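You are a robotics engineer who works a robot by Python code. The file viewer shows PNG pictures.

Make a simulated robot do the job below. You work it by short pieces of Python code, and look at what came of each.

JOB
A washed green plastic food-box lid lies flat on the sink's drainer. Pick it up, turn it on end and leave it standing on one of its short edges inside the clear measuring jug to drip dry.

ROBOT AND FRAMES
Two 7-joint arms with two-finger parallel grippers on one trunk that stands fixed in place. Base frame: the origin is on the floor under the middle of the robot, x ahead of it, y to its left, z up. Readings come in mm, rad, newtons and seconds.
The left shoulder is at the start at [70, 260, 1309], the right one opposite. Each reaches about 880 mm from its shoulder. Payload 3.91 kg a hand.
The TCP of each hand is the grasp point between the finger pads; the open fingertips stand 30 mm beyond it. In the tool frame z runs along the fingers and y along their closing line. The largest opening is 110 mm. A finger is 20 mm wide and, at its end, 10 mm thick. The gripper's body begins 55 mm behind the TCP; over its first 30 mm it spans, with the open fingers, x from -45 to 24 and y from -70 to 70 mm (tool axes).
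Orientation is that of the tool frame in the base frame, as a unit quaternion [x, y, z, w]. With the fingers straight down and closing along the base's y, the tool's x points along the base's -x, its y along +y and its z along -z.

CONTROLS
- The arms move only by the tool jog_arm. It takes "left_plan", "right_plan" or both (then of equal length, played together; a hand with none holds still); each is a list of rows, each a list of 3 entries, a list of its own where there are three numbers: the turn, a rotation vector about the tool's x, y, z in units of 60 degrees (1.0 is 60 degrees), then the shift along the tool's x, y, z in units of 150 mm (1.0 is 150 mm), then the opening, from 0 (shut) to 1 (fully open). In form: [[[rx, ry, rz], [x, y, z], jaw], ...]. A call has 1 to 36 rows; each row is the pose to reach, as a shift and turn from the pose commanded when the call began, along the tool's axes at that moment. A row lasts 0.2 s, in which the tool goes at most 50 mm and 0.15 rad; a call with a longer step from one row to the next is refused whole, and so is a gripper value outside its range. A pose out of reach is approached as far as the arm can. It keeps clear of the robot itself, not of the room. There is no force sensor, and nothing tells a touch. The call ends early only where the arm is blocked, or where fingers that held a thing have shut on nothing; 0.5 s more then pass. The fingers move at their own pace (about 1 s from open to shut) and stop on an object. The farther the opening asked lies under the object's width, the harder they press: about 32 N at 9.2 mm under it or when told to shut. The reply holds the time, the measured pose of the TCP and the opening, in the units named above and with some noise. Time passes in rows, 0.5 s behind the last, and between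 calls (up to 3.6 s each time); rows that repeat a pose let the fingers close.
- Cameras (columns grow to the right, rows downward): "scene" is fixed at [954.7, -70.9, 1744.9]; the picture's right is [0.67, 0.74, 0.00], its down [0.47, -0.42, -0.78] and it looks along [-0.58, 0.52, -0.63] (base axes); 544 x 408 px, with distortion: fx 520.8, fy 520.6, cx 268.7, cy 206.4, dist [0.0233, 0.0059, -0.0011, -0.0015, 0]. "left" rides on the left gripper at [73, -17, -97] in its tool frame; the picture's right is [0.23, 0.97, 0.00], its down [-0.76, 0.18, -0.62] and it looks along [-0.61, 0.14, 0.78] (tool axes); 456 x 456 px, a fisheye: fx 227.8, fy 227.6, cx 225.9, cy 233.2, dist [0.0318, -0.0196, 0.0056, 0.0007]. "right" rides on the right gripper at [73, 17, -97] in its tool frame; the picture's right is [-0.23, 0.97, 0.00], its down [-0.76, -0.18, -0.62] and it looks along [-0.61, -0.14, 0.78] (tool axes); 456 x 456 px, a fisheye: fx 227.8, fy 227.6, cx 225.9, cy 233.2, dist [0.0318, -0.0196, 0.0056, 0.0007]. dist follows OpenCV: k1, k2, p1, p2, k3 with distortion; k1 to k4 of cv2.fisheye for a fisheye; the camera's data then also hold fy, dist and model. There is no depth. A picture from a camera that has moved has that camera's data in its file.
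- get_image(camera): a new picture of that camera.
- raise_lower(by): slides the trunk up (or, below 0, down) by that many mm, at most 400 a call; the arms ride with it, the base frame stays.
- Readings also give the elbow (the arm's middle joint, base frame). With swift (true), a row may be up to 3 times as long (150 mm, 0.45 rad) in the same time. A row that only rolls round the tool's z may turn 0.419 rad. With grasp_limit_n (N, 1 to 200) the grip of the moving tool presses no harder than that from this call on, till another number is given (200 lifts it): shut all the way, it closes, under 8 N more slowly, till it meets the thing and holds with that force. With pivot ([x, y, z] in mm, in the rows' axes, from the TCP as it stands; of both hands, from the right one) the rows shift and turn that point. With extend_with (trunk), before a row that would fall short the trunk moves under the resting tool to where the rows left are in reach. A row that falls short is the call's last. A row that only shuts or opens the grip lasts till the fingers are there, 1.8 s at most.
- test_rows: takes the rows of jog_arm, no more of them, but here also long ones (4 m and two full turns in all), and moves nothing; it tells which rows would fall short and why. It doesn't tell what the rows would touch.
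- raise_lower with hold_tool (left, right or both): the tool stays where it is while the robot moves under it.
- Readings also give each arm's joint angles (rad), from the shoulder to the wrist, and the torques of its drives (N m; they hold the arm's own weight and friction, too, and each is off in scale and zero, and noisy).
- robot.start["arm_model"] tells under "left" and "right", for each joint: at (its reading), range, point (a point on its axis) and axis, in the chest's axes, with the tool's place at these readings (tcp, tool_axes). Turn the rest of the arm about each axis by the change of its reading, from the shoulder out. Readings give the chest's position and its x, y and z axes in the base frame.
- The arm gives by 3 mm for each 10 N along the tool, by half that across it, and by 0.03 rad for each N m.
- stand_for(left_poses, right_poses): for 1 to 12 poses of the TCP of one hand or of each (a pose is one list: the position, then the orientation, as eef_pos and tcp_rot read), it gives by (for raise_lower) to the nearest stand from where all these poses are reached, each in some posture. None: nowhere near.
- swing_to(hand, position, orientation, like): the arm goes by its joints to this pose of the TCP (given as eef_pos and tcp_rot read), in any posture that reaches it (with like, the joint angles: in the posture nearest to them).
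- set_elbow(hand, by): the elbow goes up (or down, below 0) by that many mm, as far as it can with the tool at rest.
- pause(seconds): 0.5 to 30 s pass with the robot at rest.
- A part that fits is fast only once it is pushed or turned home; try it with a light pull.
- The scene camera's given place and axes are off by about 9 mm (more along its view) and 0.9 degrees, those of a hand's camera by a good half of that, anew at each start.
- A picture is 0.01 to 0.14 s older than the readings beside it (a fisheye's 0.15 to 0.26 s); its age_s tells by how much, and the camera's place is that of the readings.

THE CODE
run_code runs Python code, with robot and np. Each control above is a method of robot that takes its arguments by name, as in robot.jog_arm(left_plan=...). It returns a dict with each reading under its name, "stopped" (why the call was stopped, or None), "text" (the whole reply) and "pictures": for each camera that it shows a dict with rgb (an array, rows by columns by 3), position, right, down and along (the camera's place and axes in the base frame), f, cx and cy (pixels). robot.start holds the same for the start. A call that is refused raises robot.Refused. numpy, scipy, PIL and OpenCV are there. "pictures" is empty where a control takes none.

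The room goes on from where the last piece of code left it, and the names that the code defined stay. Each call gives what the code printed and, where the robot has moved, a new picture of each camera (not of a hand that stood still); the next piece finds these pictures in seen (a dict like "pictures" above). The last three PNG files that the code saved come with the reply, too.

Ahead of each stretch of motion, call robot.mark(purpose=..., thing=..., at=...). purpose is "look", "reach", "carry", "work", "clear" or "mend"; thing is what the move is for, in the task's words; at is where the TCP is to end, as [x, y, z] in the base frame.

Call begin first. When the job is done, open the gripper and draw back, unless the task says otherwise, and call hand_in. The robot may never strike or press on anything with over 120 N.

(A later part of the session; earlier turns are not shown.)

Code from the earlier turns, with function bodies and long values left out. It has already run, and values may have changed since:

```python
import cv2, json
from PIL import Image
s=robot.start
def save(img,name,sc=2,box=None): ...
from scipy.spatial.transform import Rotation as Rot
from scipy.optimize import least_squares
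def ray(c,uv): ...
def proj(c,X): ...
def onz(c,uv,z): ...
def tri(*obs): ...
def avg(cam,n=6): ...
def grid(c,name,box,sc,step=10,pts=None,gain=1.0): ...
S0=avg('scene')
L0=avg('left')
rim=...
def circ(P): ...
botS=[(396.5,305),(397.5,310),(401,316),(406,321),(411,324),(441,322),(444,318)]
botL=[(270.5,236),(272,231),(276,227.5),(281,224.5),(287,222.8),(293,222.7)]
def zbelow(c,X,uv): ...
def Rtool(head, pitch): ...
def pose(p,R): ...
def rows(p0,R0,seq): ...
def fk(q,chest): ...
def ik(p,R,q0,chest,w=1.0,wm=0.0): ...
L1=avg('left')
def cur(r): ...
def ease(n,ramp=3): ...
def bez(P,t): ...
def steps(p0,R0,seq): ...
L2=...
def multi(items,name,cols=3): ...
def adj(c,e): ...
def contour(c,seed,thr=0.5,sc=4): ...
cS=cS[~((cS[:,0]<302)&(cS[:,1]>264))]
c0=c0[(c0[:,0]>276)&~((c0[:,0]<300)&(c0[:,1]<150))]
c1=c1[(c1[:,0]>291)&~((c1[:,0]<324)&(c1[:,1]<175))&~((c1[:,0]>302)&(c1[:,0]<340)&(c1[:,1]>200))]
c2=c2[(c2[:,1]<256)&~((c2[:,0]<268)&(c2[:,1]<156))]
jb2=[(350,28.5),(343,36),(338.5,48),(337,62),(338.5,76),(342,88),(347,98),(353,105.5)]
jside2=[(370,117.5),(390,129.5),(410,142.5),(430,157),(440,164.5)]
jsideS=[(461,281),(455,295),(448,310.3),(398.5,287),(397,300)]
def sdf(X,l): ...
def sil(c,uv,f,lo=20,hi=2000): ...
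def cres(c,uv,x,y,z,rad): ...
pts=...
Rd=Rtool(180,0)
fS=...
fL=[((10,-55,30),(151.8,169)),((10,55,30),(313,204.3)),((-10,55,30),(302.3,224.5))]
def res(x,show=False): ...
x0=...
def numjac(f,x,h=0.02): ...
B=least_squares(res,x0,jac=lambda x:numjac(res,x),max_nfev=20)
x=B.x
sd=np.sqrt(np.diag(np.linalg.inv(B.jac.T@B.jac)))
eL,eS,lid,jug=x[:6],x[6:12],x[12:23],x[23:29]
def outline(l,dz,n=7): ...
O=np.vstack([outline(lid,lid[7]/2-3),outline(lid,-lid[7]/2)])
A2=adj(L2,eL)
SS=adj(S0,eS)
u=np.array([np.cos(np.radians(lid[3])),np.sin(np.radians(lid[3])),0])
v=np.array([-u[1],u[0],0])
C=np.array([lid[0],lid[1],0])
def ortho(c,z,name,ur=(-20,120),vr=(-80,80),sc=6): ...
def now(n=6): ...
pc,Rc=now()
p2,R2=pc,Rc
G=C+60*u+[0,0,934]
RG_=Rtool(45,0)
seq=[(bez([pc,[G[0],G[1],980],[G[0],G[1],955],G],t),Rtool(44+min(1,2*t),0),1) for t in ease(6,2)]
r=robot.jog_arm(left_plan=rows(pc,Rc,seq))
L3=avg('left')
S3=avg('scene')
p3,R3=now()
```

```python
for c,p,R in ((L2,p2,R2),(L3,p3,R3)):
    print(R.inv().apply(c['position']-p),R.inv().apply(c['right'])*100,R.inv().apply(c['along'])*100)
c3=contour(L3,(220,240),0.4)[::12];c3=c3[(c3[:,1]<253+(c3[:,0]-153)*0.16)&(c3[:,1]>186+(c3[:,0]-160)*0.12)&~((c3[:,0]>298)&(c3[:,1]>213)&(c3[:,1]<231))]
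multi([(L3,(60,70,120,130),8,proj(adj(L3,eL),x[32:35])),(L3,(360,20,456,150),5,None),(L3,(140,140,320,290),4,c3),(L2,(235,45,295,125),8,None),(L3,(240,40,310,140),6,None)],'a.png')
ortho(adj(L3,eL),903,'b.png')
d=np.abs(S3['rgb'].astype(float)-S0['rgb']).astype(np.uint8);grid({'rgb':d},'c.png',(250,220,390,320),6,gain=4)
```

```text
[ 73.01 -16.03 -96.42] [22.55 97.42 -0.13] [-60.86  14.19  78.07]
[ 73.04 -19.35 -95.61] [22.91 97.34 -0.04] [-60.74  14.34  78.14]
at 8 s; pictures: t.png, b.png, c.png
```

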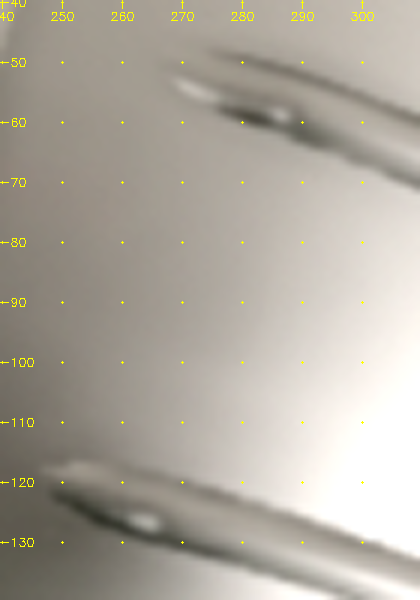

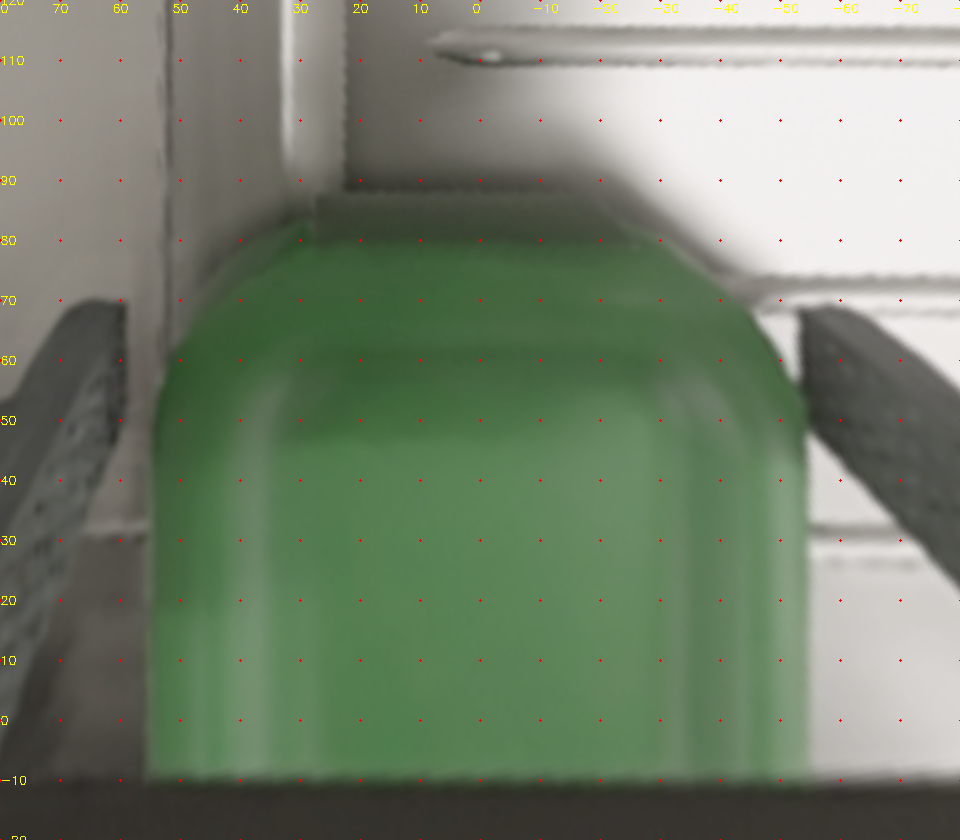

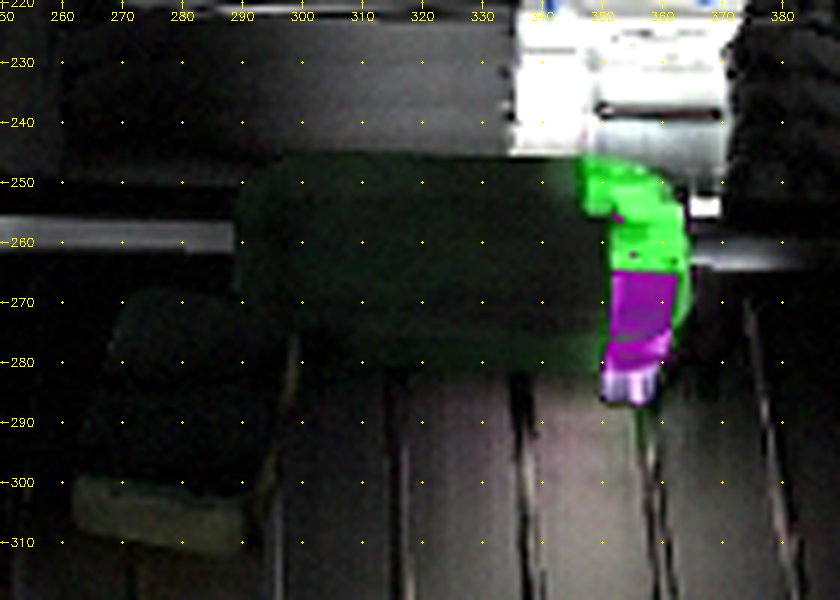

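```python
def fromtcp(c,p,R):
    d=dict(c);d['position']=p+R.apply([73.3,-17,-96.3])
    for k,a in(('right',[.2268,.9739,0]),('down',[-.761,.177,-.624]),('along',[-.6078,.1416,.7814])): d[k]=R.apply(a)
    return d
L0=fromtcp(L0,*cur(s));L1=fromtcp(L1,np.array([345.3,399.2,1145.2]),Rd);L2=fromtcp(L2,p2,R2);L3=fromtcp(L3,p3,R3)
# drain centre in L3
g=L3['rgb'][80:116,68:106].mean(2);yy,xx=np.nonzero(g<45);el=cv2.fitEllipse(np.stack([xx+68,yy+80],1).astype(np.float32));print(el)
pts['drain'][1].append(('L',L3,el[0]))
fS.append((p3+R3.apply([0,62.5,29]),(354.5,287)))
def res2(x,show=False):
    a=sil(adj(L3,x[:6]),c3,lambda X:sdf(X,x[12:23]))/1.5
    if show: print('l3',np.sqrt((a**2).mean()))
    return np.r_[res(x,show),a]
B=least_squares(res2,x,jac=lambda x:numjac(res2,x),max_nfev=20);x=B.x;res2(x,True)
sd=np.sqrt(np.diag(np.linalg.inv(B.jac.T@B.jac)))
for n,a,b in [('eL',0,6),('eS',6,12),('lid',12,23),('jug',23,29),('fg',29,32),('pts',32,99)]: print(n,x[a:b],'\n  sd',sd[a:b])
eL,eS,lid,jug=x[:6],x[6:12],x[12:23],x[23:29]
print('lid in tool',R3.inv().apply(lid[:3]-p3))
O=np.vstack([outline(lid,lid[7]/2-3),outline(lid,-lid[7]/2)])
grid(L3,'a.png',(120,130,340,300),5,gain=1.5,pts=proj(adj(L3,eL),O))
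```

```text
((85.76879119873047, 96.8667984008789), (22.395511627197266, 26.25178337097168), 5.862893104553223)
l3 0.25462023451554067
prior 18 0.95 
lS 58 0.2 
l0 43 0.14 
l1 36 0.18 
l2 70 0.23 
jug 45 0.41 [ 0.09 -0.   -0.23 -0.15  0.04 -0.21 -0.01  0.06 -0.17 -0.78 -0.52 -0.44  0.44  1.03  0.19  0.41  0.51  0.31  0.33  0.88  0.63 -0.24 -0.95 -0.41
 -0.37 -0.31 -0.35  0.26 -0.4   0.12  0.38  0.3  -0.12 -0.52 -0.49  0.38  0.32  0.04 -0.17 -0.52  0.33  0.34  0.   -0.25 -0.17]
pts 30 0.5 [-0.24  0.27 -1.2   0.13 -1.13 -0.31  0.12  0.21  0.14 -0.13  0.99 -0.4  -0.84  0.21  0.41 -0.28  0.62  0.18 -0.8  -0.38  0.65 -0.25  0.22 -0.14
 -0.55 -0.24  0.18 -0.21 -0.24 -0.21]
fS 18 0.81 [ 2.16  0.38  0.91 -0.84 -0.25  0.27 -0.41 -0.73 -0.46  0.31 -0.18 -0.   -0.82  1.22  0.24 -0.88 -0.04 -1.09]
fL 6 0.34 [-0.34  0.07 -0.42 -0.2  -0.51  0.32]
eL [-6.33  2.08 -4.73 -0.55  0.56 -0.26] 
  sd [0.53 0.76 1.19 0.14 0.11 0.18]
eS [ 4.88  3.48  6.02  0.67 -0.2   0.43] 
  sd [2.58 2.52 1.94 0.15 0.15 0.15]
lid [414.95 588.43 922.62  45.21 167.25  96.21  29.9   18.97   3.51   0.24   0.48] 
  sd [0.52 0.61 1.62 0.31 1.58 0.79 1.74 1.94 1.92 0.57 0.76]
jug [ 629.73  647.75  894.96   49.7  1040.83   59.6 ] 
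  sd [0.73 0.8  1.96 0.72 1.45 0.57]
fg [-0.57  0.73 -0.09] 
  sd [0.39 0.53 0.9 ]
pts [ 265.29  830.75  619.61  349.27  480.29  925.42  458.46  441.28  922.58  404.23  404.81  922.86  563.55  622.13 1038.55] 
  sd [2.06 2.22 4.01 0.88 1.12 2.33 1.05 0.94 1.87 0.97 0.85 1.98 1.27 1.75 2.07]
lid in tool [-59.85   0.48  12.13]
at 8 s; pictures: a.png
```

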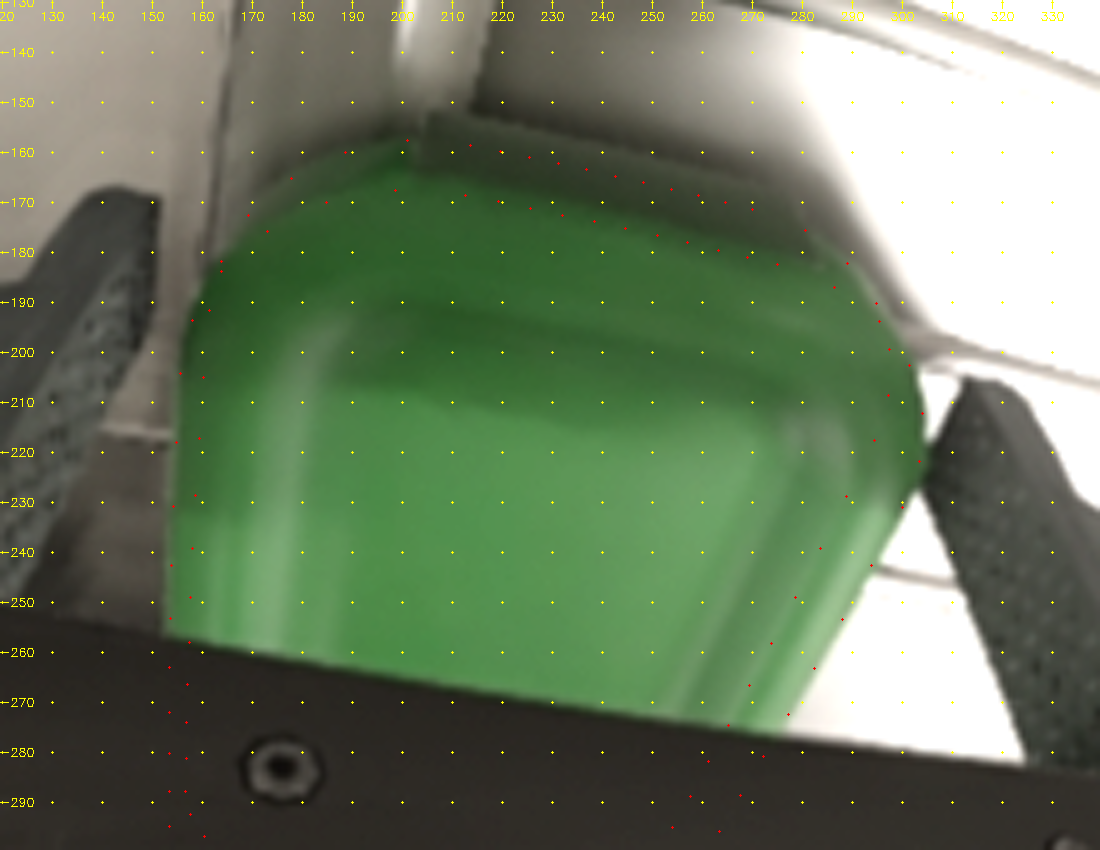

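```python
r=robot.jog_arm(left_plan=[[[0,0,0],[0,0,0],0.0]],grasp_limit_n=25);print(r['left_gripper_width'],r['stopped'],r['left_eef_pos'])
L4=fromtcp(avg('left'),*cur(r));p4,R4=cur(r)
if 88<r['left_gripper_width']<101:
    robot.mark(purpose="carry",thing="green plastic food-box lid",at=[616,630,1053])
    seq=[(p4+[0,0,50*t],R4,0) for t in ease(5,2)]
    r=robot.jog_arm(left_plan=rows(p4,R4,seq));print(r['text'])
    p5,R5=cur(r);L5=fromtcp(avg('left'),p5,R5);S5=avg('scene')
    Ot=R3.inv().apply(O-p3)
    grid(L5,'a.png',(120,130,340,300),5,gain=1.5,pts=proj(adj(L5,eL),p5+R5.apply(Ot)))
    grid(S5,'b.png',(255,195,395,315),7,gain=1.4,pts=proj(adj(S0,eS),p5+R5.apply(Ot)))
```

```text
97.2 None [457.8, 632.1, 933.1]
time_s: 10.7
left_eef_pos: [457.2, 632.6, 983.4]
left_tcp_rot: [0.925, 0.381, 0.0, -0.001]
left_gripper_width: 97.2
left_joint angles: [-0.623, 2.33, -0.124, 1.506, -0.696, 0.644, -0.333]
left_joint torques: [15.67, 15.63, 3.23, -4.76, -0.02, 0.09, 0.09]
left_elbow: [246.3, 535.7, 1360.4]
right_eef_pos: [498.2, 5.0, 1130.2]
right_tcp_rot: [0.0, 1.0, 0.0, 0.0]
right_gripper_width: 110.0
right_joint angles: [2.203, -0.049, -1.778, 1.412, -1.447, 0.66, 3.004]
right_joint torques: [19.86, 4.67, 6.26, -2.08, 0.1, 0.0, 0.12]
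right_elbow: [377.5, -214.2, 1384.2]
left joints allow a turn about the tool's z of: [2.967, -3.665]
trunk travel left (down, up): [-679.0, 261.0]
chest position: [0.7, -0.2, 1169.4]
chest axes: [[1.0, 0.0, -0.0002], [0.0, 1.0, -0.0003], [0.0002, 0.0003, 1.0]]
at 11 s; pictures: scene, left, a.png, b.png
```

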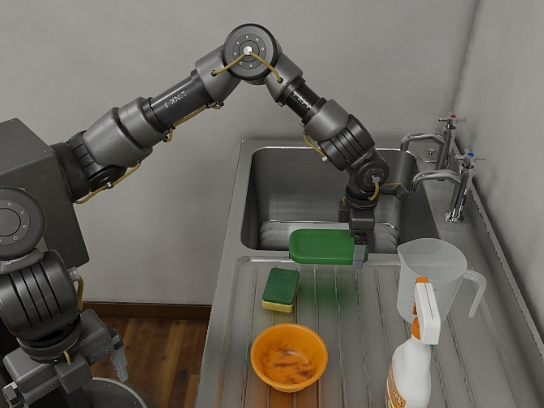

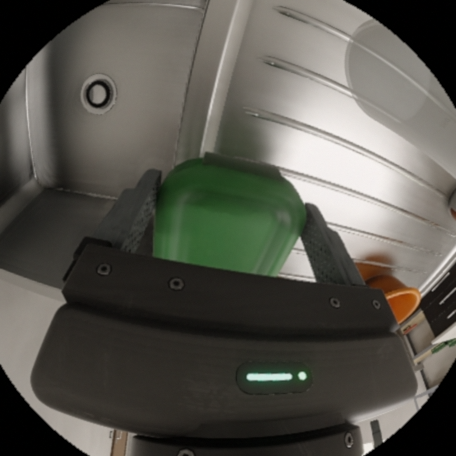

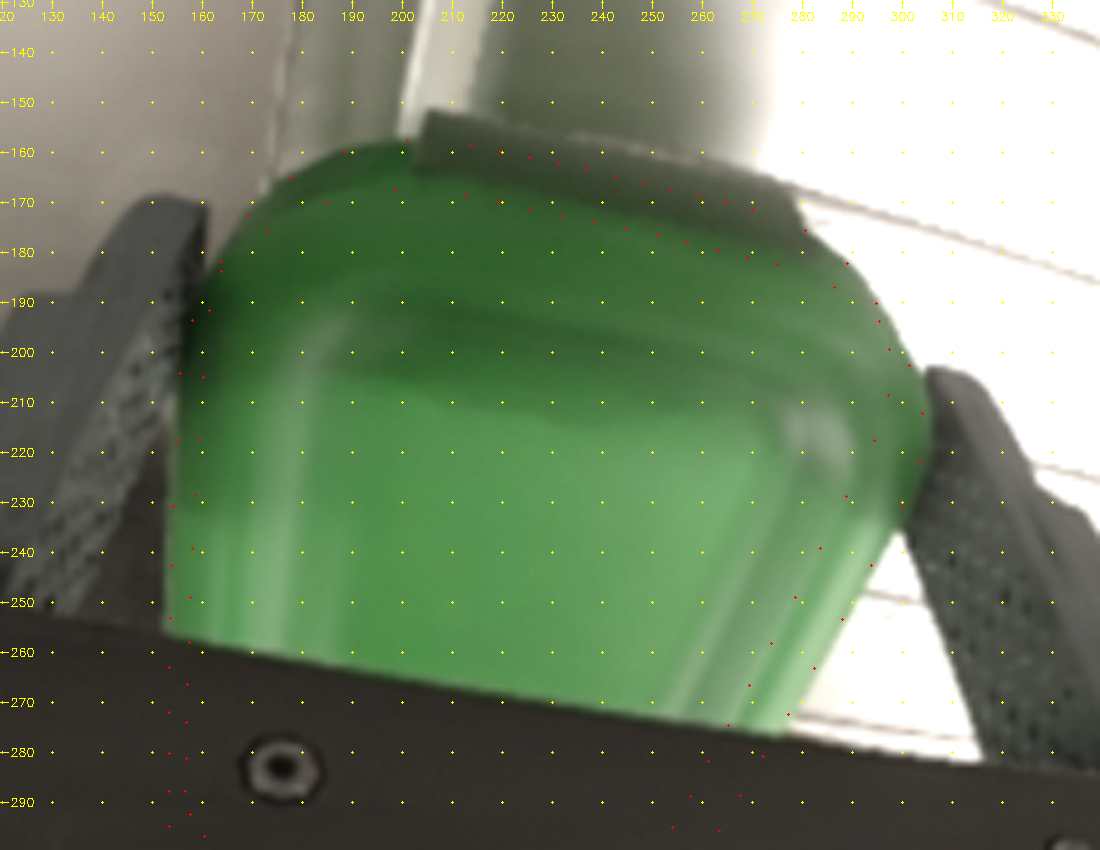

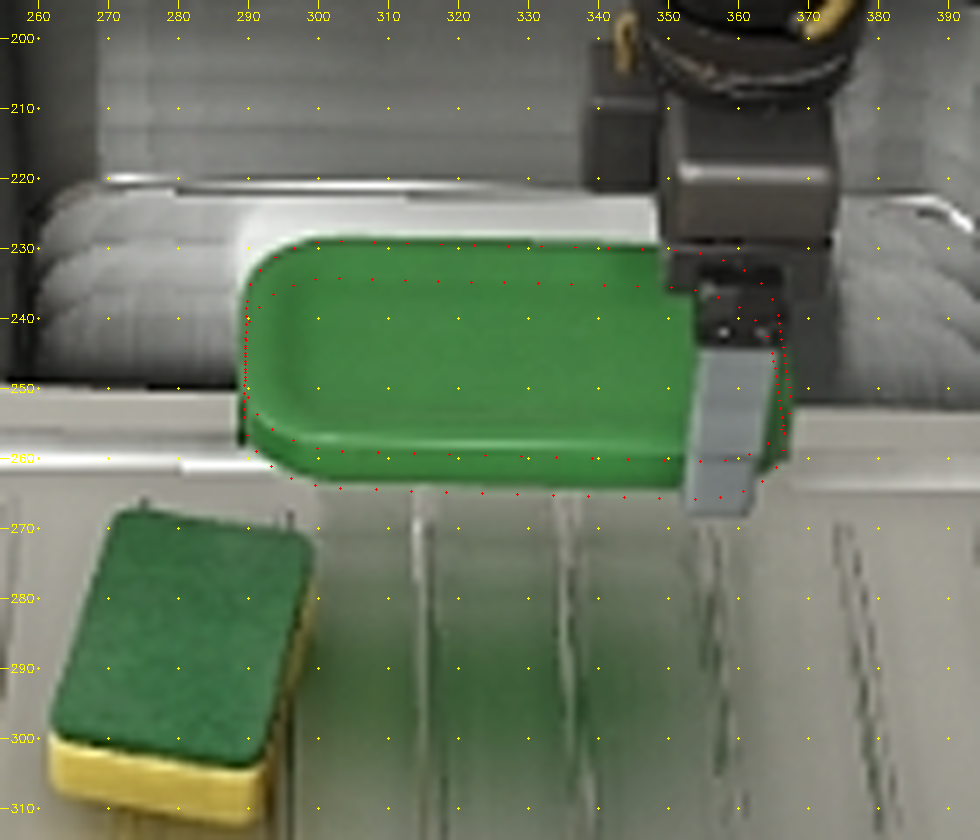

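```python
HD=48;RP=Rtool(HD,90)
lidT=np.array([-59.85,0.3,21.6])
above=np.array([jug[0],jug[1],1206.])-RP.apply([0,lidT[1],lidT[2]]);print(above)
def box(a,b,n=7): return np.stack(np.meshgrid(*[np.linspace(a[i],b[i],n) for i in range(3)]),-1).reshape(-1,3)
HP=np.vstack([box([-45,-70,-115],[24,70,-55]),box([-10,-66,-55],[10,66,30]),box([-148,-49,12],[28,49,31],11),box([-45,-45,-240],[45,45,-115])])
def clear(p,R):
    X=p+R.apply(HP);o=[]
    for cx,cy,rad,zt in[(jug[0],jug[1],72,1041),(735,450,80,1200),(470,915,80,1100)]:
        o.append(np.hypot(np.maximum(np.hypot(X[:,0]-cx,X[:,1]-cy)-rad,0),np.maximum(X[:,2]-zt,0)).min())
    return np.array(o+[X[:,2].min()-926])
pc,Rc=cur(r)
seq=[(bez([pc,[455,630,1110],[510,630,1250],above],t),Rtool(45+(HD-45)*t,90*t),0) for t in ease(15,3)]
print(steps(pc,Rc,seq));cl=np.array([clear(p,R) for p,R,j in seq]);print(cl.T.round())
t=robot.test_rows(left_plan=rows(pc,Rc,seq+[(above-[0,0,155],RP,0),(above-[0,0,150]+RP.apply([0,0,-60]),RP,0)]))['text'];print(t)
if t.startswith('every') and cl.min()>14:
    r=robot.jog_arm(left_plan=rows(pc,Rc,seq));print(r['text'])
    p6,R6=cur(r);L6=fromtcp(avg('left'),p6,R6);S6=avg('scene')
    grid(L6,'a.png',(120,130,340,300),5,gain=1.2,pts=proj(adj(L6,eL),p6+R6.apply(Ot)))
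    grid(S6,'b.png',(370,130,510,300),6,gain=1.3,pts=proj(adj(S0,eS),p6+R6.apply(Ot)))
```

```text
[ 615.06  631.9  1206.  ]
(np.float64(31.645755450791587), 0.13097229195090923)
[[ 46.  47.  43.  37.  46.  64.  78.  77.  66.  45.  22.  22.  21.  19.  17.]
 [179. 180. 179. 177. 173. 165. 157. 147. 136. 123. 108.  91.  76.  66.  61.]
 [142. 146. 146. 144. 142. 142. 143. 149. 159. 166. 174. 175. 177. 180. 182.]
 [ 30.  36.  46.  60.  73.  87. 100. 112. 122. 130. 135. 137. 136. 134. 132.]]
every row is in reach
time_s: 14.2
left_eef_pos: [613.9, 633.1, 1208.0]
left_tcp_rot: [0.647, 0.291, 0.644, -0.286]
left_gripper_width: 97.2
left_joint angles: [-0.635, 2.334, 0.339, 1.749, -0.955, -1.061, -0.052]
left_joint torques: [18.08, 12.21, 5.44, -4.03, 0.27, -1.0, 0.01]
left_elbow: [252.5, 524.7, 1368.3]
right_eef_pos: [497.5, 5.3, 1130.5]
right_tcp_rot: [0.0, 1.0, -0.001, 0.0]
right_gripper_width: 110.0
right_joint angles: [2.203, -0.049, -1.778, 1.412, -1.445, 0.66, 3.005]
right_joint torques: [20.67, 4.29, 6.32, -3.0, -0.05, 0.09, 0.02]
right_elbow: [376.0, -212.0, 1385.6]
left joints allow a turn about the tool's z of: [3.142, -3.84]
trunk travel left (down, up): [-679.0, 261.0]
chest position: [1.1, 0.1, 1169.1]
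chest axes: [[1.0, 0.0, -0.0001], [0.0, 1.0, -0.0007], [0.0001, 0.0007, 1.0]]
at 14 s; pictures: scene, left, a.png, b.png
```

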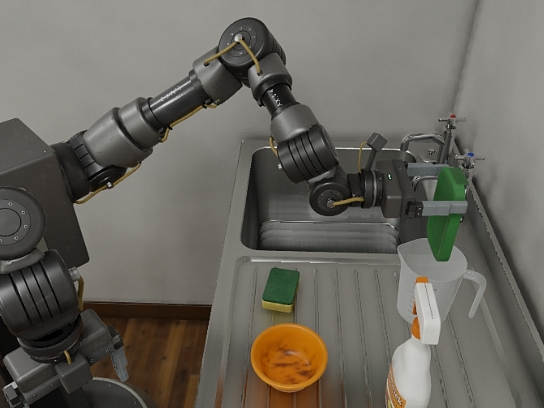

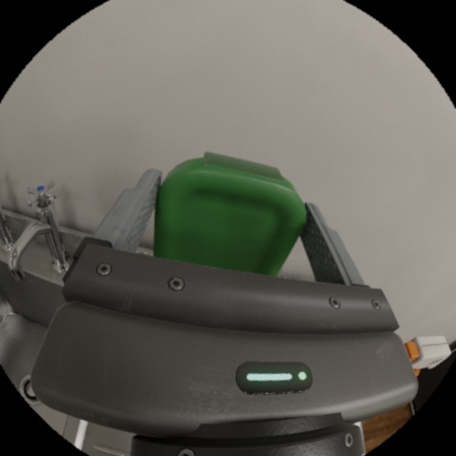

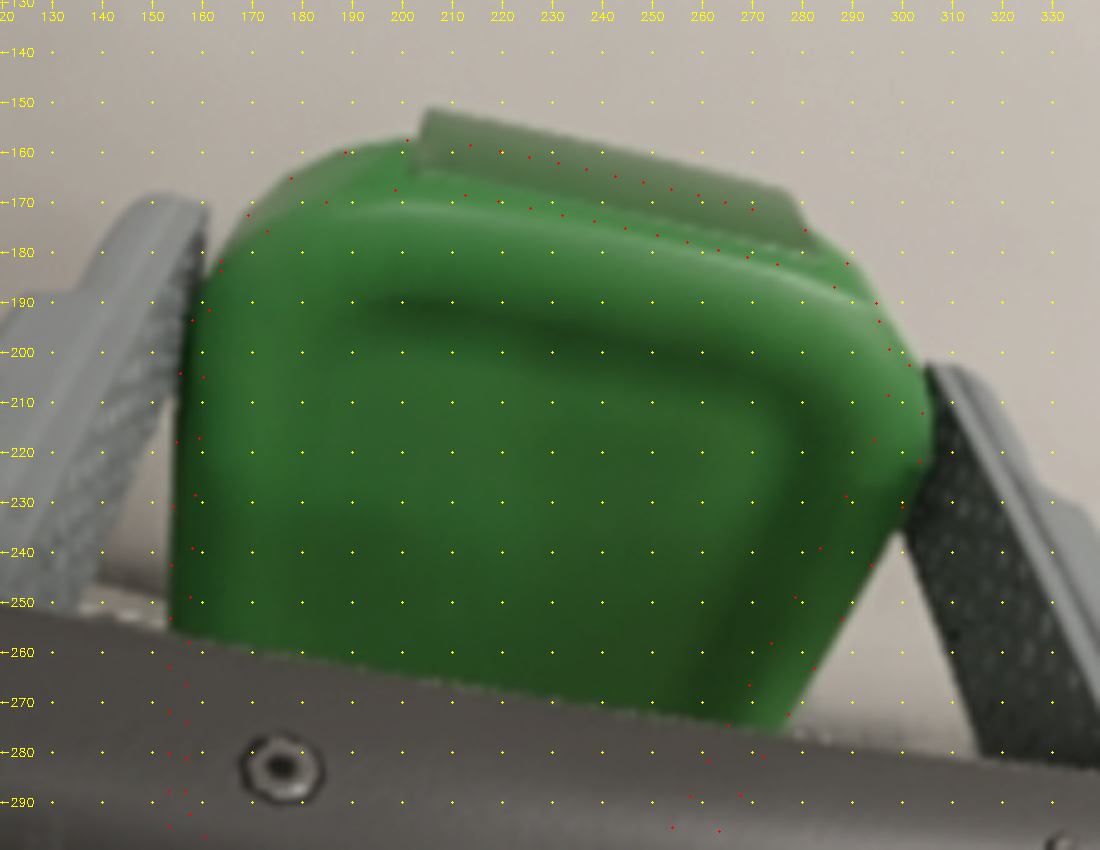

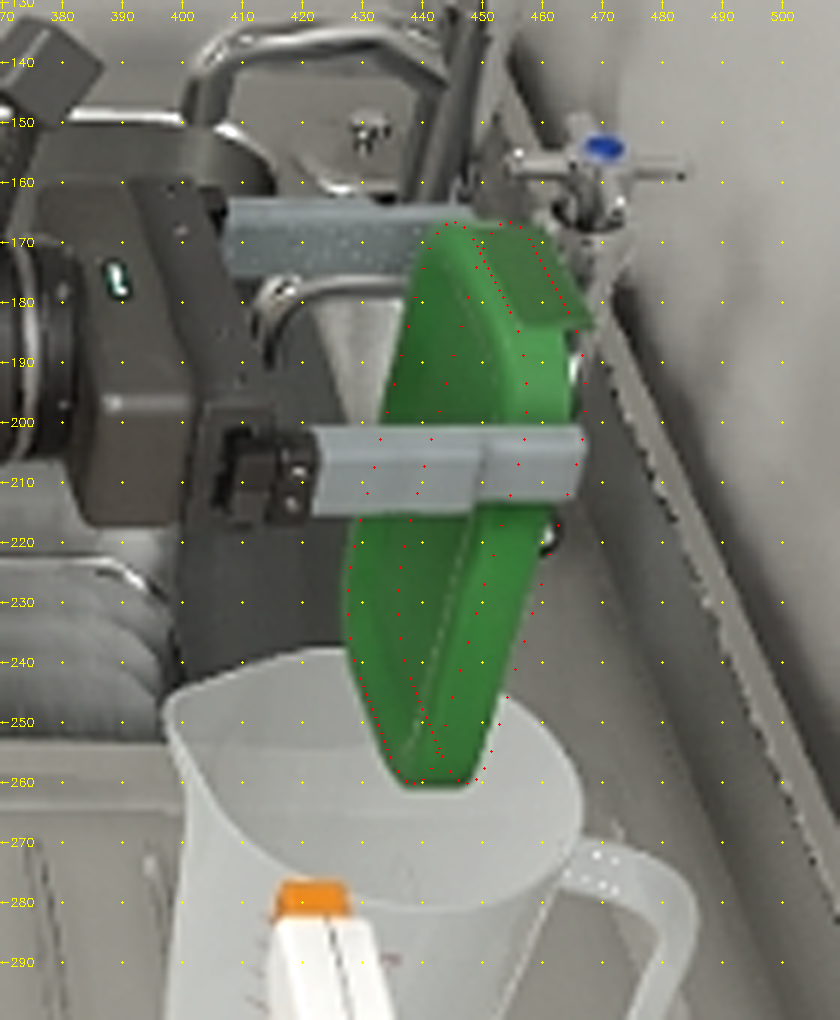

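```python
SS=adj(S0,eS)
F=[[10,48.6,30],[-10,57,29],[10,48.6,-30],[-10,62,-30],[10,-62,-30],[-10,-48.6,-30],[10,-58.6,20]]
print(proj(SS,p6+R6.apply(F)))
print('tap',tri((SS,(470.2,154)),(adj(L0,eL),(414.5,268.5)),(adj(L6,eL),(40.5,188.5))))
th=np.linspace(0,2*np.pi,48)
def ring(j,z,rad): return np.stack([j[0]+rad*np.cos(th),j[1]+rad*np.sin(th),0*th+z],1)
JR=np.vstack([ring(jug,jug[2],jug[3]),ring(jug,jug[4],jug[5])])
multi([(L5,(330,0,456,225),4,proj(adj(L5,eL),JR)),(L3,(330,0,456,225),4,proj(adj(L3,eL),JR)),(S6,(385,150,485,330),5,proj(SS,np.vstack([JR,p6+R6.apply(F)])))],'a.png')
print((RP.inv()*R6).as_rotvec(degrees=True), p6+R6.apply([-147,0.3,20.5]), p6+R6.apply([0,0.3,20.5]))
```

```text
[[466.97 199.38]
 [465.06 212.2 ]
 [430.04 199.57]
 [429.75 214.29]
 [414.71 162.31]
 [414.47 175.73]
 [443.1  163.19]]
tap (array([ 511.2,  954.4, 1084.5]), [2.0, 1.0, 1.8])
[ 0.16 -0.39 -0.27] [ 627.65  646.97 1060.87] [ 627.8   648.17 1207.86]
at 14 s; pictures: t.png, a.png
```

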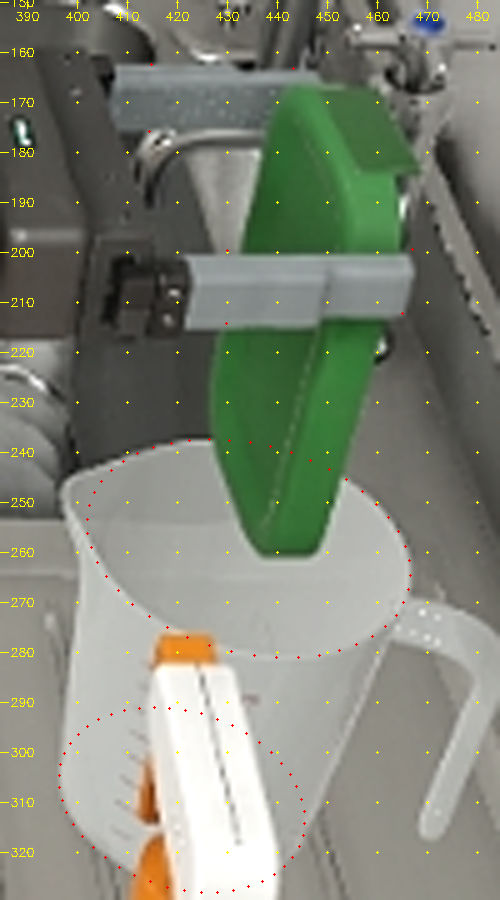

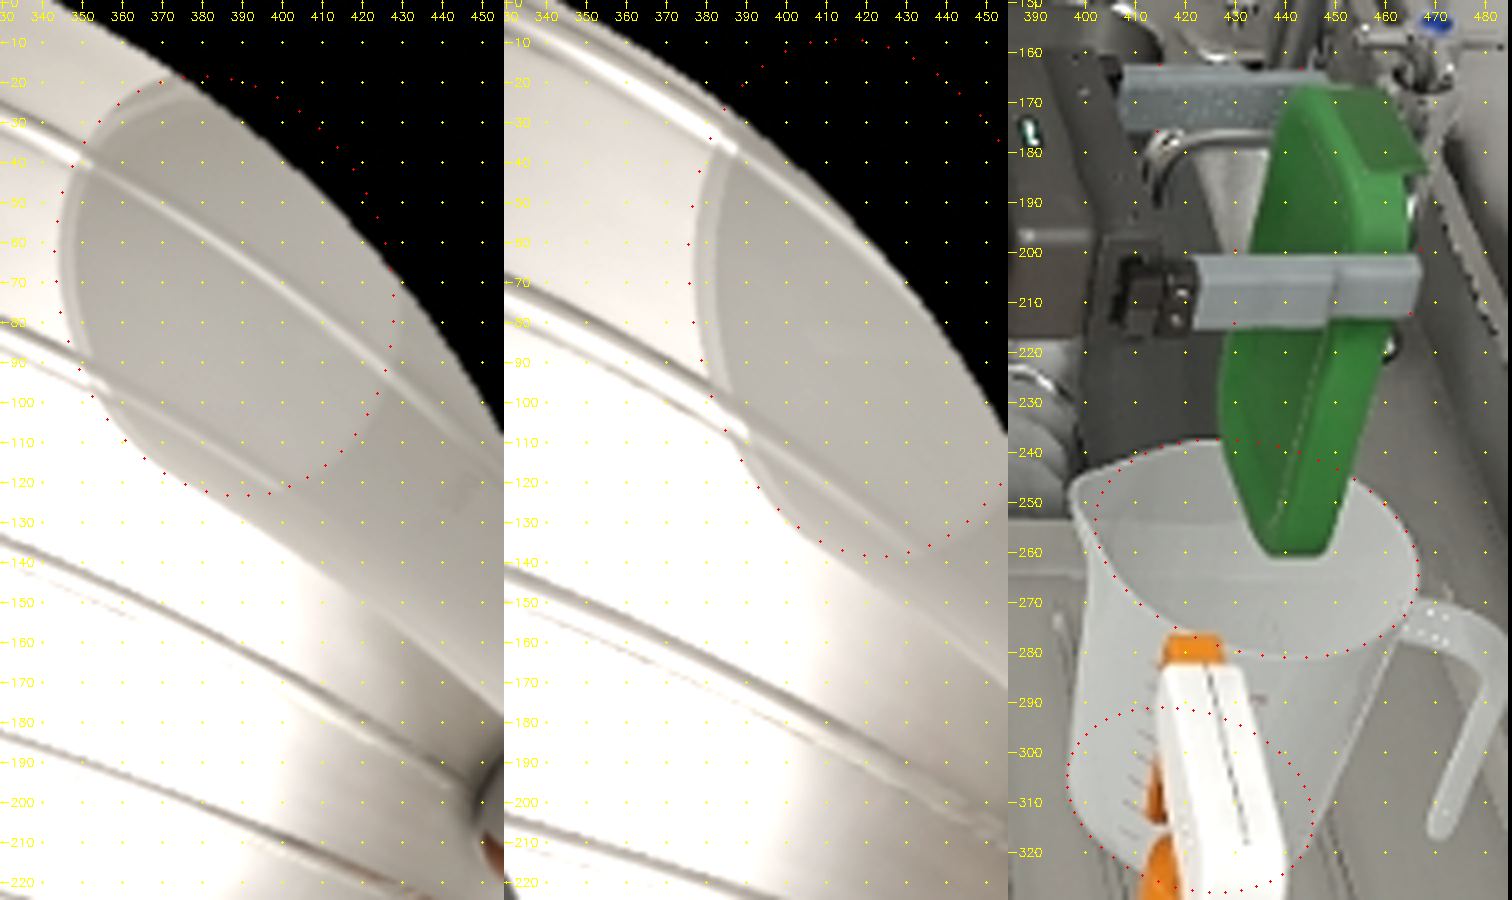

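```python
tgt=np.array([jug[0]+0.3,jug[1]-0.3,1078.])-RP.apply([0,0.3,20.5]);print(tgt)
pc,Rc=cur(r)
seq=[(bez([pc,[tgt[0],tgt[1],1165],[tgt[0],tgt[1],1121],tgt],t),RP,0) for t in ease(10,3)]
r=robot.jog_arm(left_plan=rows(pc,Rc,seq));print(r['text'])
p7,R7=cur(r);L7=fromtcp(avg('left'),p7,R7);S7=avg('scene')
print((RP.inv()*R7).as_rotvec(degrees=True), p7+R7.apply([-147,0.3,20.5]), p7+R7.apply([0,0.3,20.5]))
grid(L7,'a.png',(100,130,360,310),4,gain=1.2,pts=proj(adj(L7,eL),JR))
grid(S7,'b.png',(360,195,500,335),7,gain=1.3,pts=proj(SS,np.vstack([JR,p7+R7.apply(F)])))
```

```text
[ 616.09  632.41 1078.  ]
time_s: 16.8
left_eef_pos: [616.8, 632.8, 1076.2]
left_tcp_rot: [0.644, 0.29, 0.646, -0.289]
left_gripper_width: 97.2
left_joint angles: [-0.979, 2.318, 0.393, 1.707, -0.925, -1.276, 0.11]
left_joint torques: [20.39, 9.41, 4.62, -3.04, -0.14, -0.98, 0.1]
left_elbow: [306.6, 527.6, 1293.1]
right_eef_pos: [497.7, 4.9, 1130.5]
right_tcp_rot: [0.0, 1.0, 0.0, 0.0]
right_gripper_width: 110.0
right_joint angles: [2.203, -0.049, -1.778, 1.412, -1.447, 0.66, 3.005]
right_joint torques: [19.89, 4.39, 5.77, -2.67, 0.13, 0.12, 0.15]
right_elbow: [376.0, -212.0, 1385.6]
left joints allow a turn about the tool's z of: [3.491, -4.189]
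trunk travel left (down, up): [-679.0, 261.0]
chest position: [1.3, -0.4, 1169.1]
chest axes: [[1.0, 0.0, -0.0002], [0.0, 1.0, -0.0003], [0.0002, 0.0003, 1.0]]
[ 0.34  0.12 -0.14] [631.11 647.9  929.24] [ 630.65  647.92 1076.24]
at 17 s; pictures: scene, left, a.png, b.png
```

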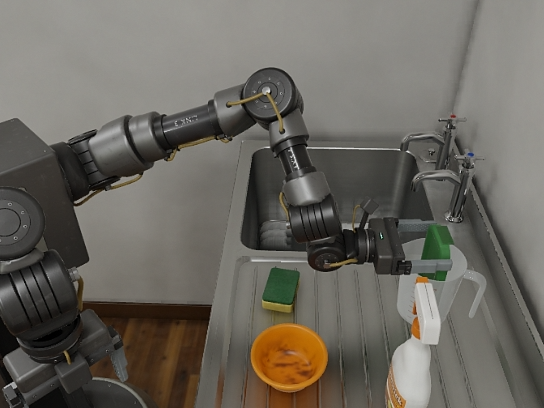

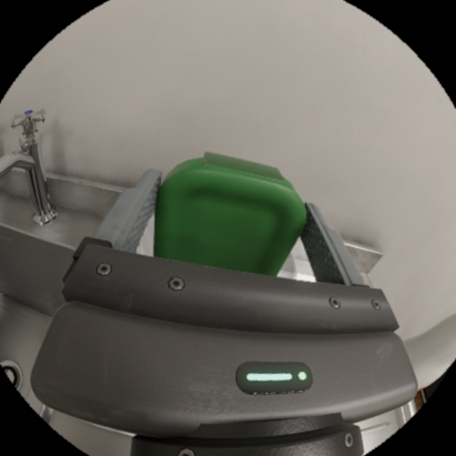

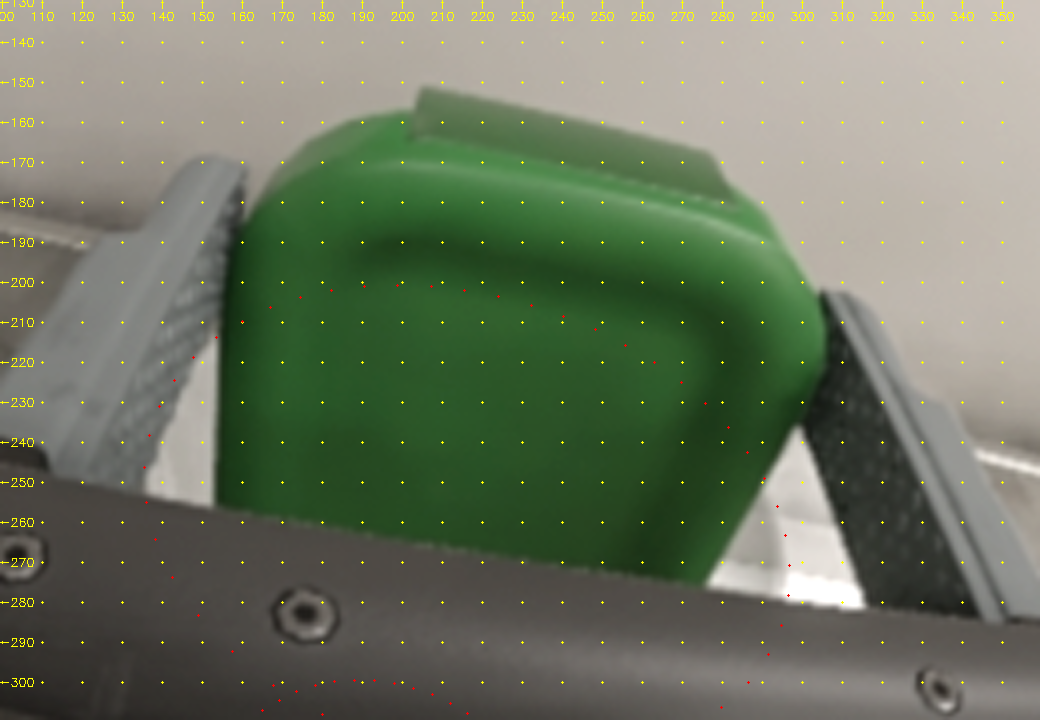

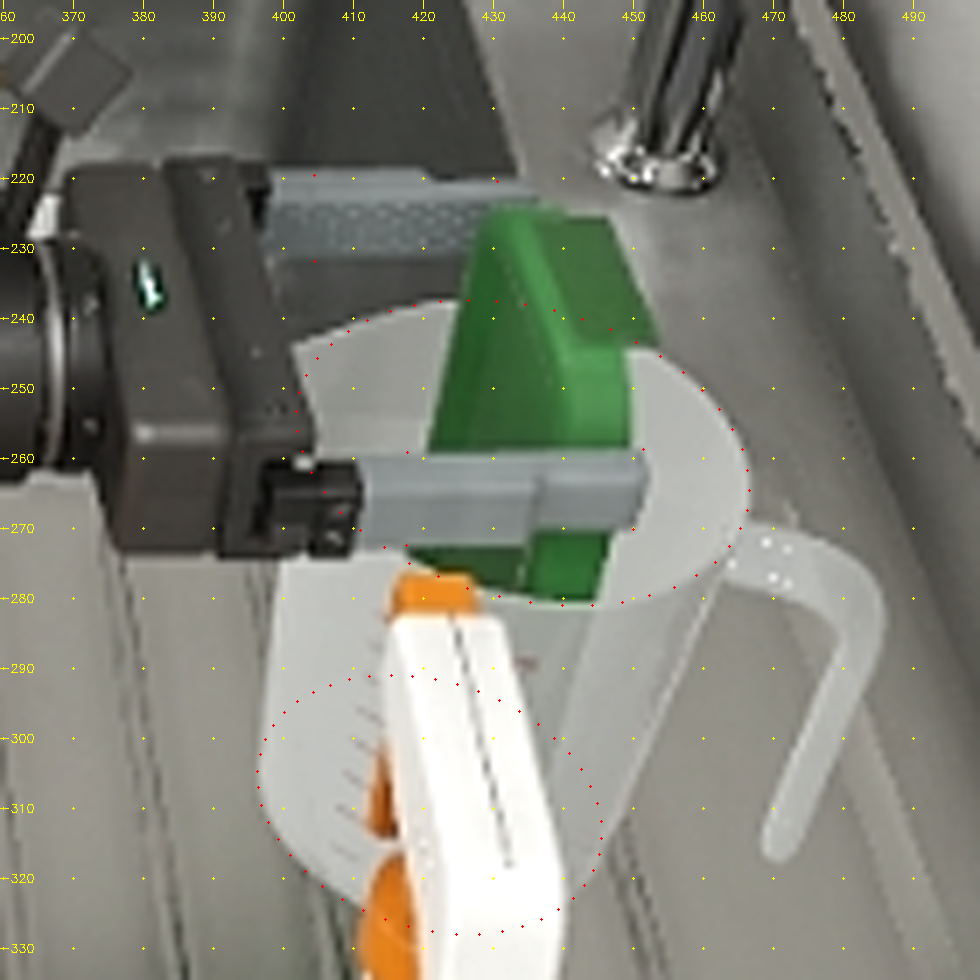

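```python
def enh(c,lo,hi):
    d=dict(c);d['rgb']=np.clip((c['rgb'].astype(float)-lo)/(hi-lo)*255/1.3,0,255).astype(np.uint8);return d
th=np.linspace(0,2*np.pi,160)
JR2=np.vstack([ring(jug,jug[4],jug[5]),ring(jug,jug[4],jug[5]-2)])
E=enh(L7,110,220)
multi([(E,(120,205,170,265),12,proj(adj(L7,eL),JR2)),(E,(268,228,318,288),12,proj(adj(L7,eL),JR2))],'a.png',2)
print('tap',tri((SS,(470.2,154)),(adj(L0,eL),(414.5,268.5)),(adj(L6,eL),(40.5,188.5)),(adj(L7,eL),(28.5,112.5))))
```

```text
tap (array([ 511.4,  955.5, 1083.5]), [2.6, 0.5, 1.4, 1.2])
at 17 s; pictures: t.png, a.png
```

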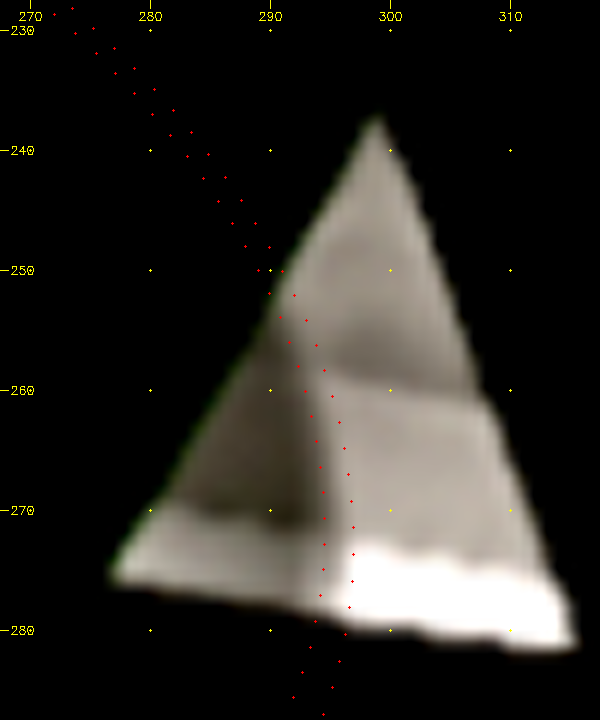

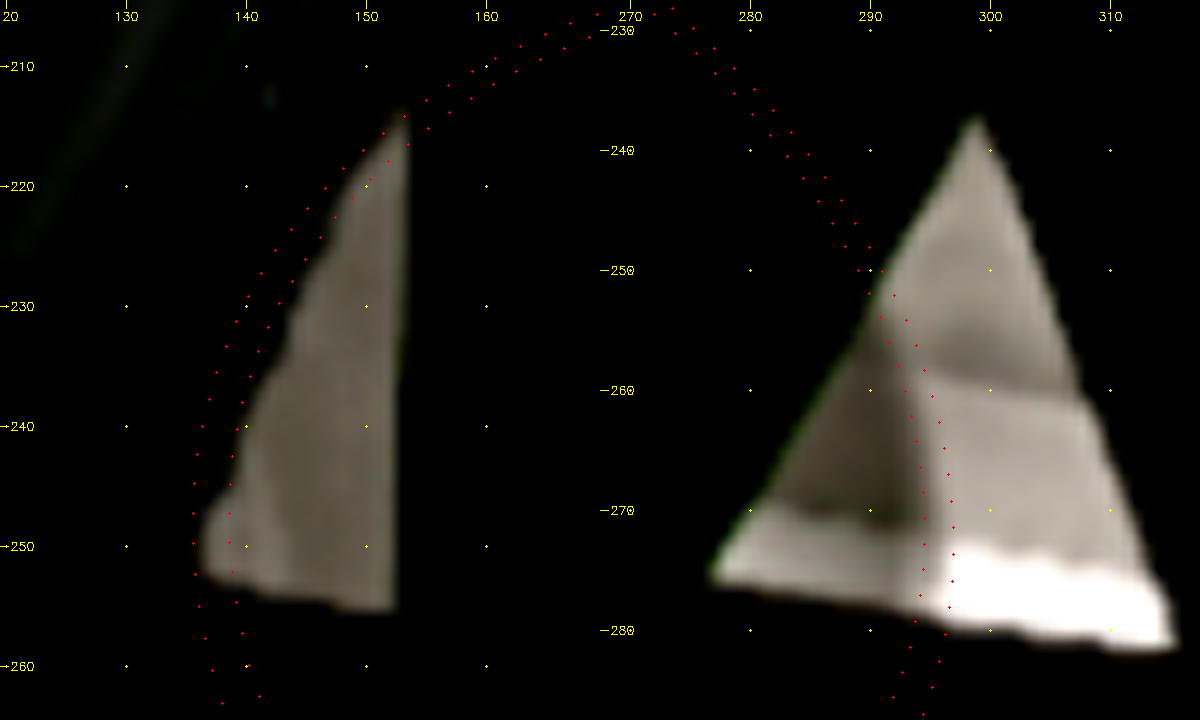

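```python
pc,Rc=cur(r)
tg=pc+[-0.9,-0.2,-22.5]
seq=[(pc+(tg-pc)*t,Rc,0) for t in ease(6,2)]
r=robot.jog_arm(left_plan=rows(pc,Rc,seq));print(r['text'])
p8,R8=cur(r);L8=fromtcp(avg('left'),p8,R8);S8=avg('scene')
print((RP.inv()*R8).as_rotvec(degrees=True), p8+R8.apply([-147,0.3,20.5]), p8+R8.apply([0,0.3,20.5]))
grid(L8,'a.png',(100,130,360,310),4,gain=1.2,pts=proj(adj(L8,eL),JR))
grid(S8,'b.png',(360,195,500,335),7,gain=1.3,pts=proj(SS,np.vstack([JR,p8+R8.apply(F)])))
```

```text
time_s: 18.4
left_eef_pos: [617.2, 632.2, 1055.2]
left_tcp_rot: [0.644, 0.289, 0.647, -0.289]
left_gripper_width: 97.2
left_joint angles: [-1.038, 2.316, 0.407, 1.695, -0.913, -1.309, 0.126]
left_joint torques: [19.02, 7.65, 4.11, -3.43, -0.22, -0.76, -0.09]
left_elbow: [313.7, 529.3, 1281.4]
right_eef_pos: [497.9, 3.2, 1130.4]
right_tcp_rot: [0.0, 1.0, 0.0, 0.0]
right_gripper_width: 110.0
right_joint angles: [2.203, -0.049, -1.778, 1.412, -1.447, 0.66, 3.005]
right_joint torques: [19.92, 4.69, 5.61, -3.11, 0.15, 0.06, 0.03]
right_elbow: [376.0, -212.0, 1385.6]
left joints allow a turn about the tool's z of: [3.491, -4.189]
trunk travel left (down, up): [-679.0, 261.0]
chest position: [-0.3, 0.2, 1168.6]
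chest axes: [[1.0, -0.0001, -0.0002], [0.0001, 1.0, -0.0001], [0.0002, 0.0001, 1.0]]
[ 0.24  0.22 -0.1 ] [631.65 647.55 908.28] [ 631.08  647.29 1055.28]
at 18 s; pictures: scene, left, a.png, b.png
```

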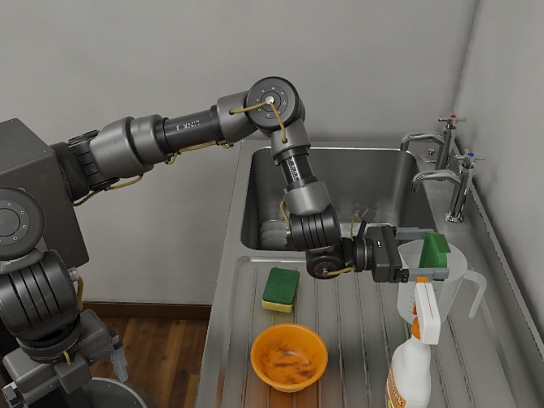

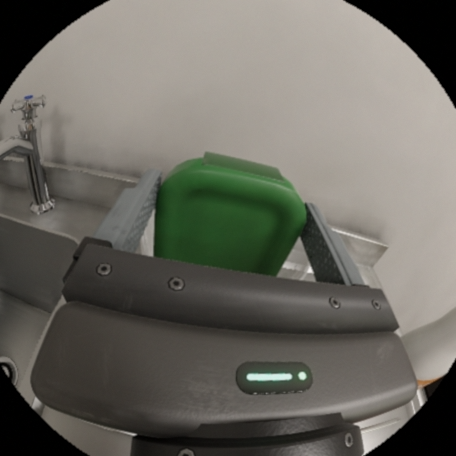

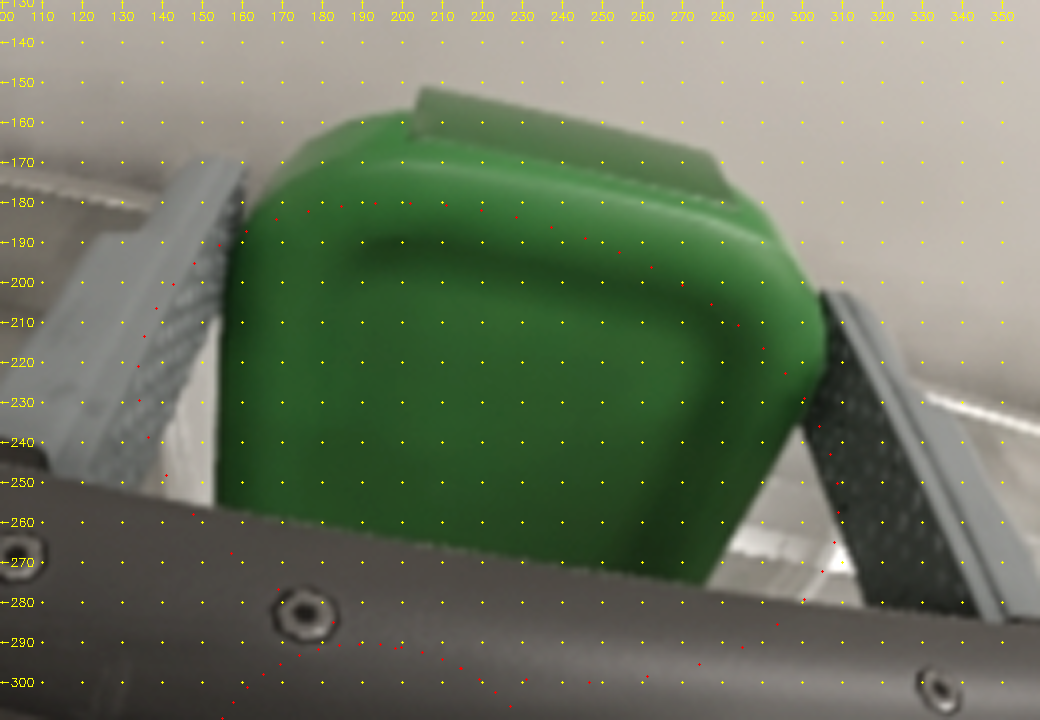

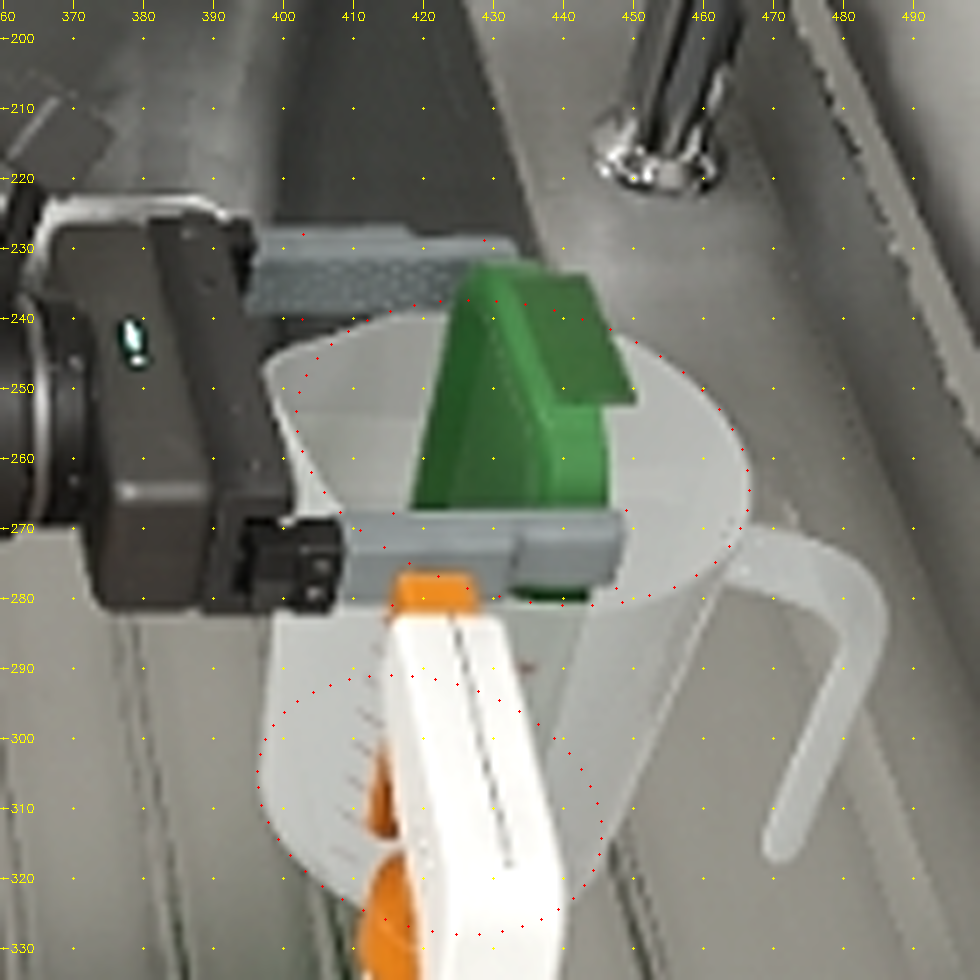

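```python
back=p8+R8.apply([50,0,-120])
robot.mark(purpose="clear",thing="green plastic food-box lid",at=back.round().tolist())
r=robot.jog_arm(left_plan=[[[0,0,0],[0,0,0],1.0]]);print(r['text'])
p9,R9=cur(r);L9=fromtcp(avg('left'),p9,R9);S9=avg('scene')
grid(L9,'a.png',(100,130,360,310),4,gain=1.2,pts=proj(adj(L9,eL),JR))
grid(S9,'b.png',(360,195,500,335),7,gain=1.3,pts=proj(SS,np.vstack([JR])))
```

```text
time_s: 19.3
left_eef_pos: [616.7, 632.1, 1055.3]
left_tcp_rot: [0.644, 0.288, 0.648, -0.288]
left_gripper_width: 110.0
left_joint angles: [-1.038, 2.314, 0.407, 1.696, -0.916, -1.309, 0.126]
left_joint torques: [19.93, 7.78, 4.71, -3.01, -0.12, -1.0, 0.08]
left_elbow: [313.7, 529.3, 1281.4]
right_eef_pos: [497.9, 3.4, 1130.4]
right_tcp_rot: [0.0, 1.0, 0.0, 0.0]
right_gripper_width: 110.0
right_joint angles: [2.203, -0.049, -1.778, 1.412, -1.447, 0.66, 3.004]
right_joint torques: [20.15, 4.81, 5.93, -2.27, 0.11, 0.03, 0.1]
right_elbow: [379.1, -211.9, 1388.0]
left joints allow a turn about the tool's z of: [3.491, -4.189]
trunk travel left (down, up): [-679.0, 261.0]
chest position: [-0.3, 0.3, 1168.6]
chest axes: [[1.0, 0.0001, -0.0001], [-0.0001, 1.0, -0.0002], [0.0001, 0.0002, 1.0]]
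at 19 s; pictures: scene, left, a.png, b.png
```

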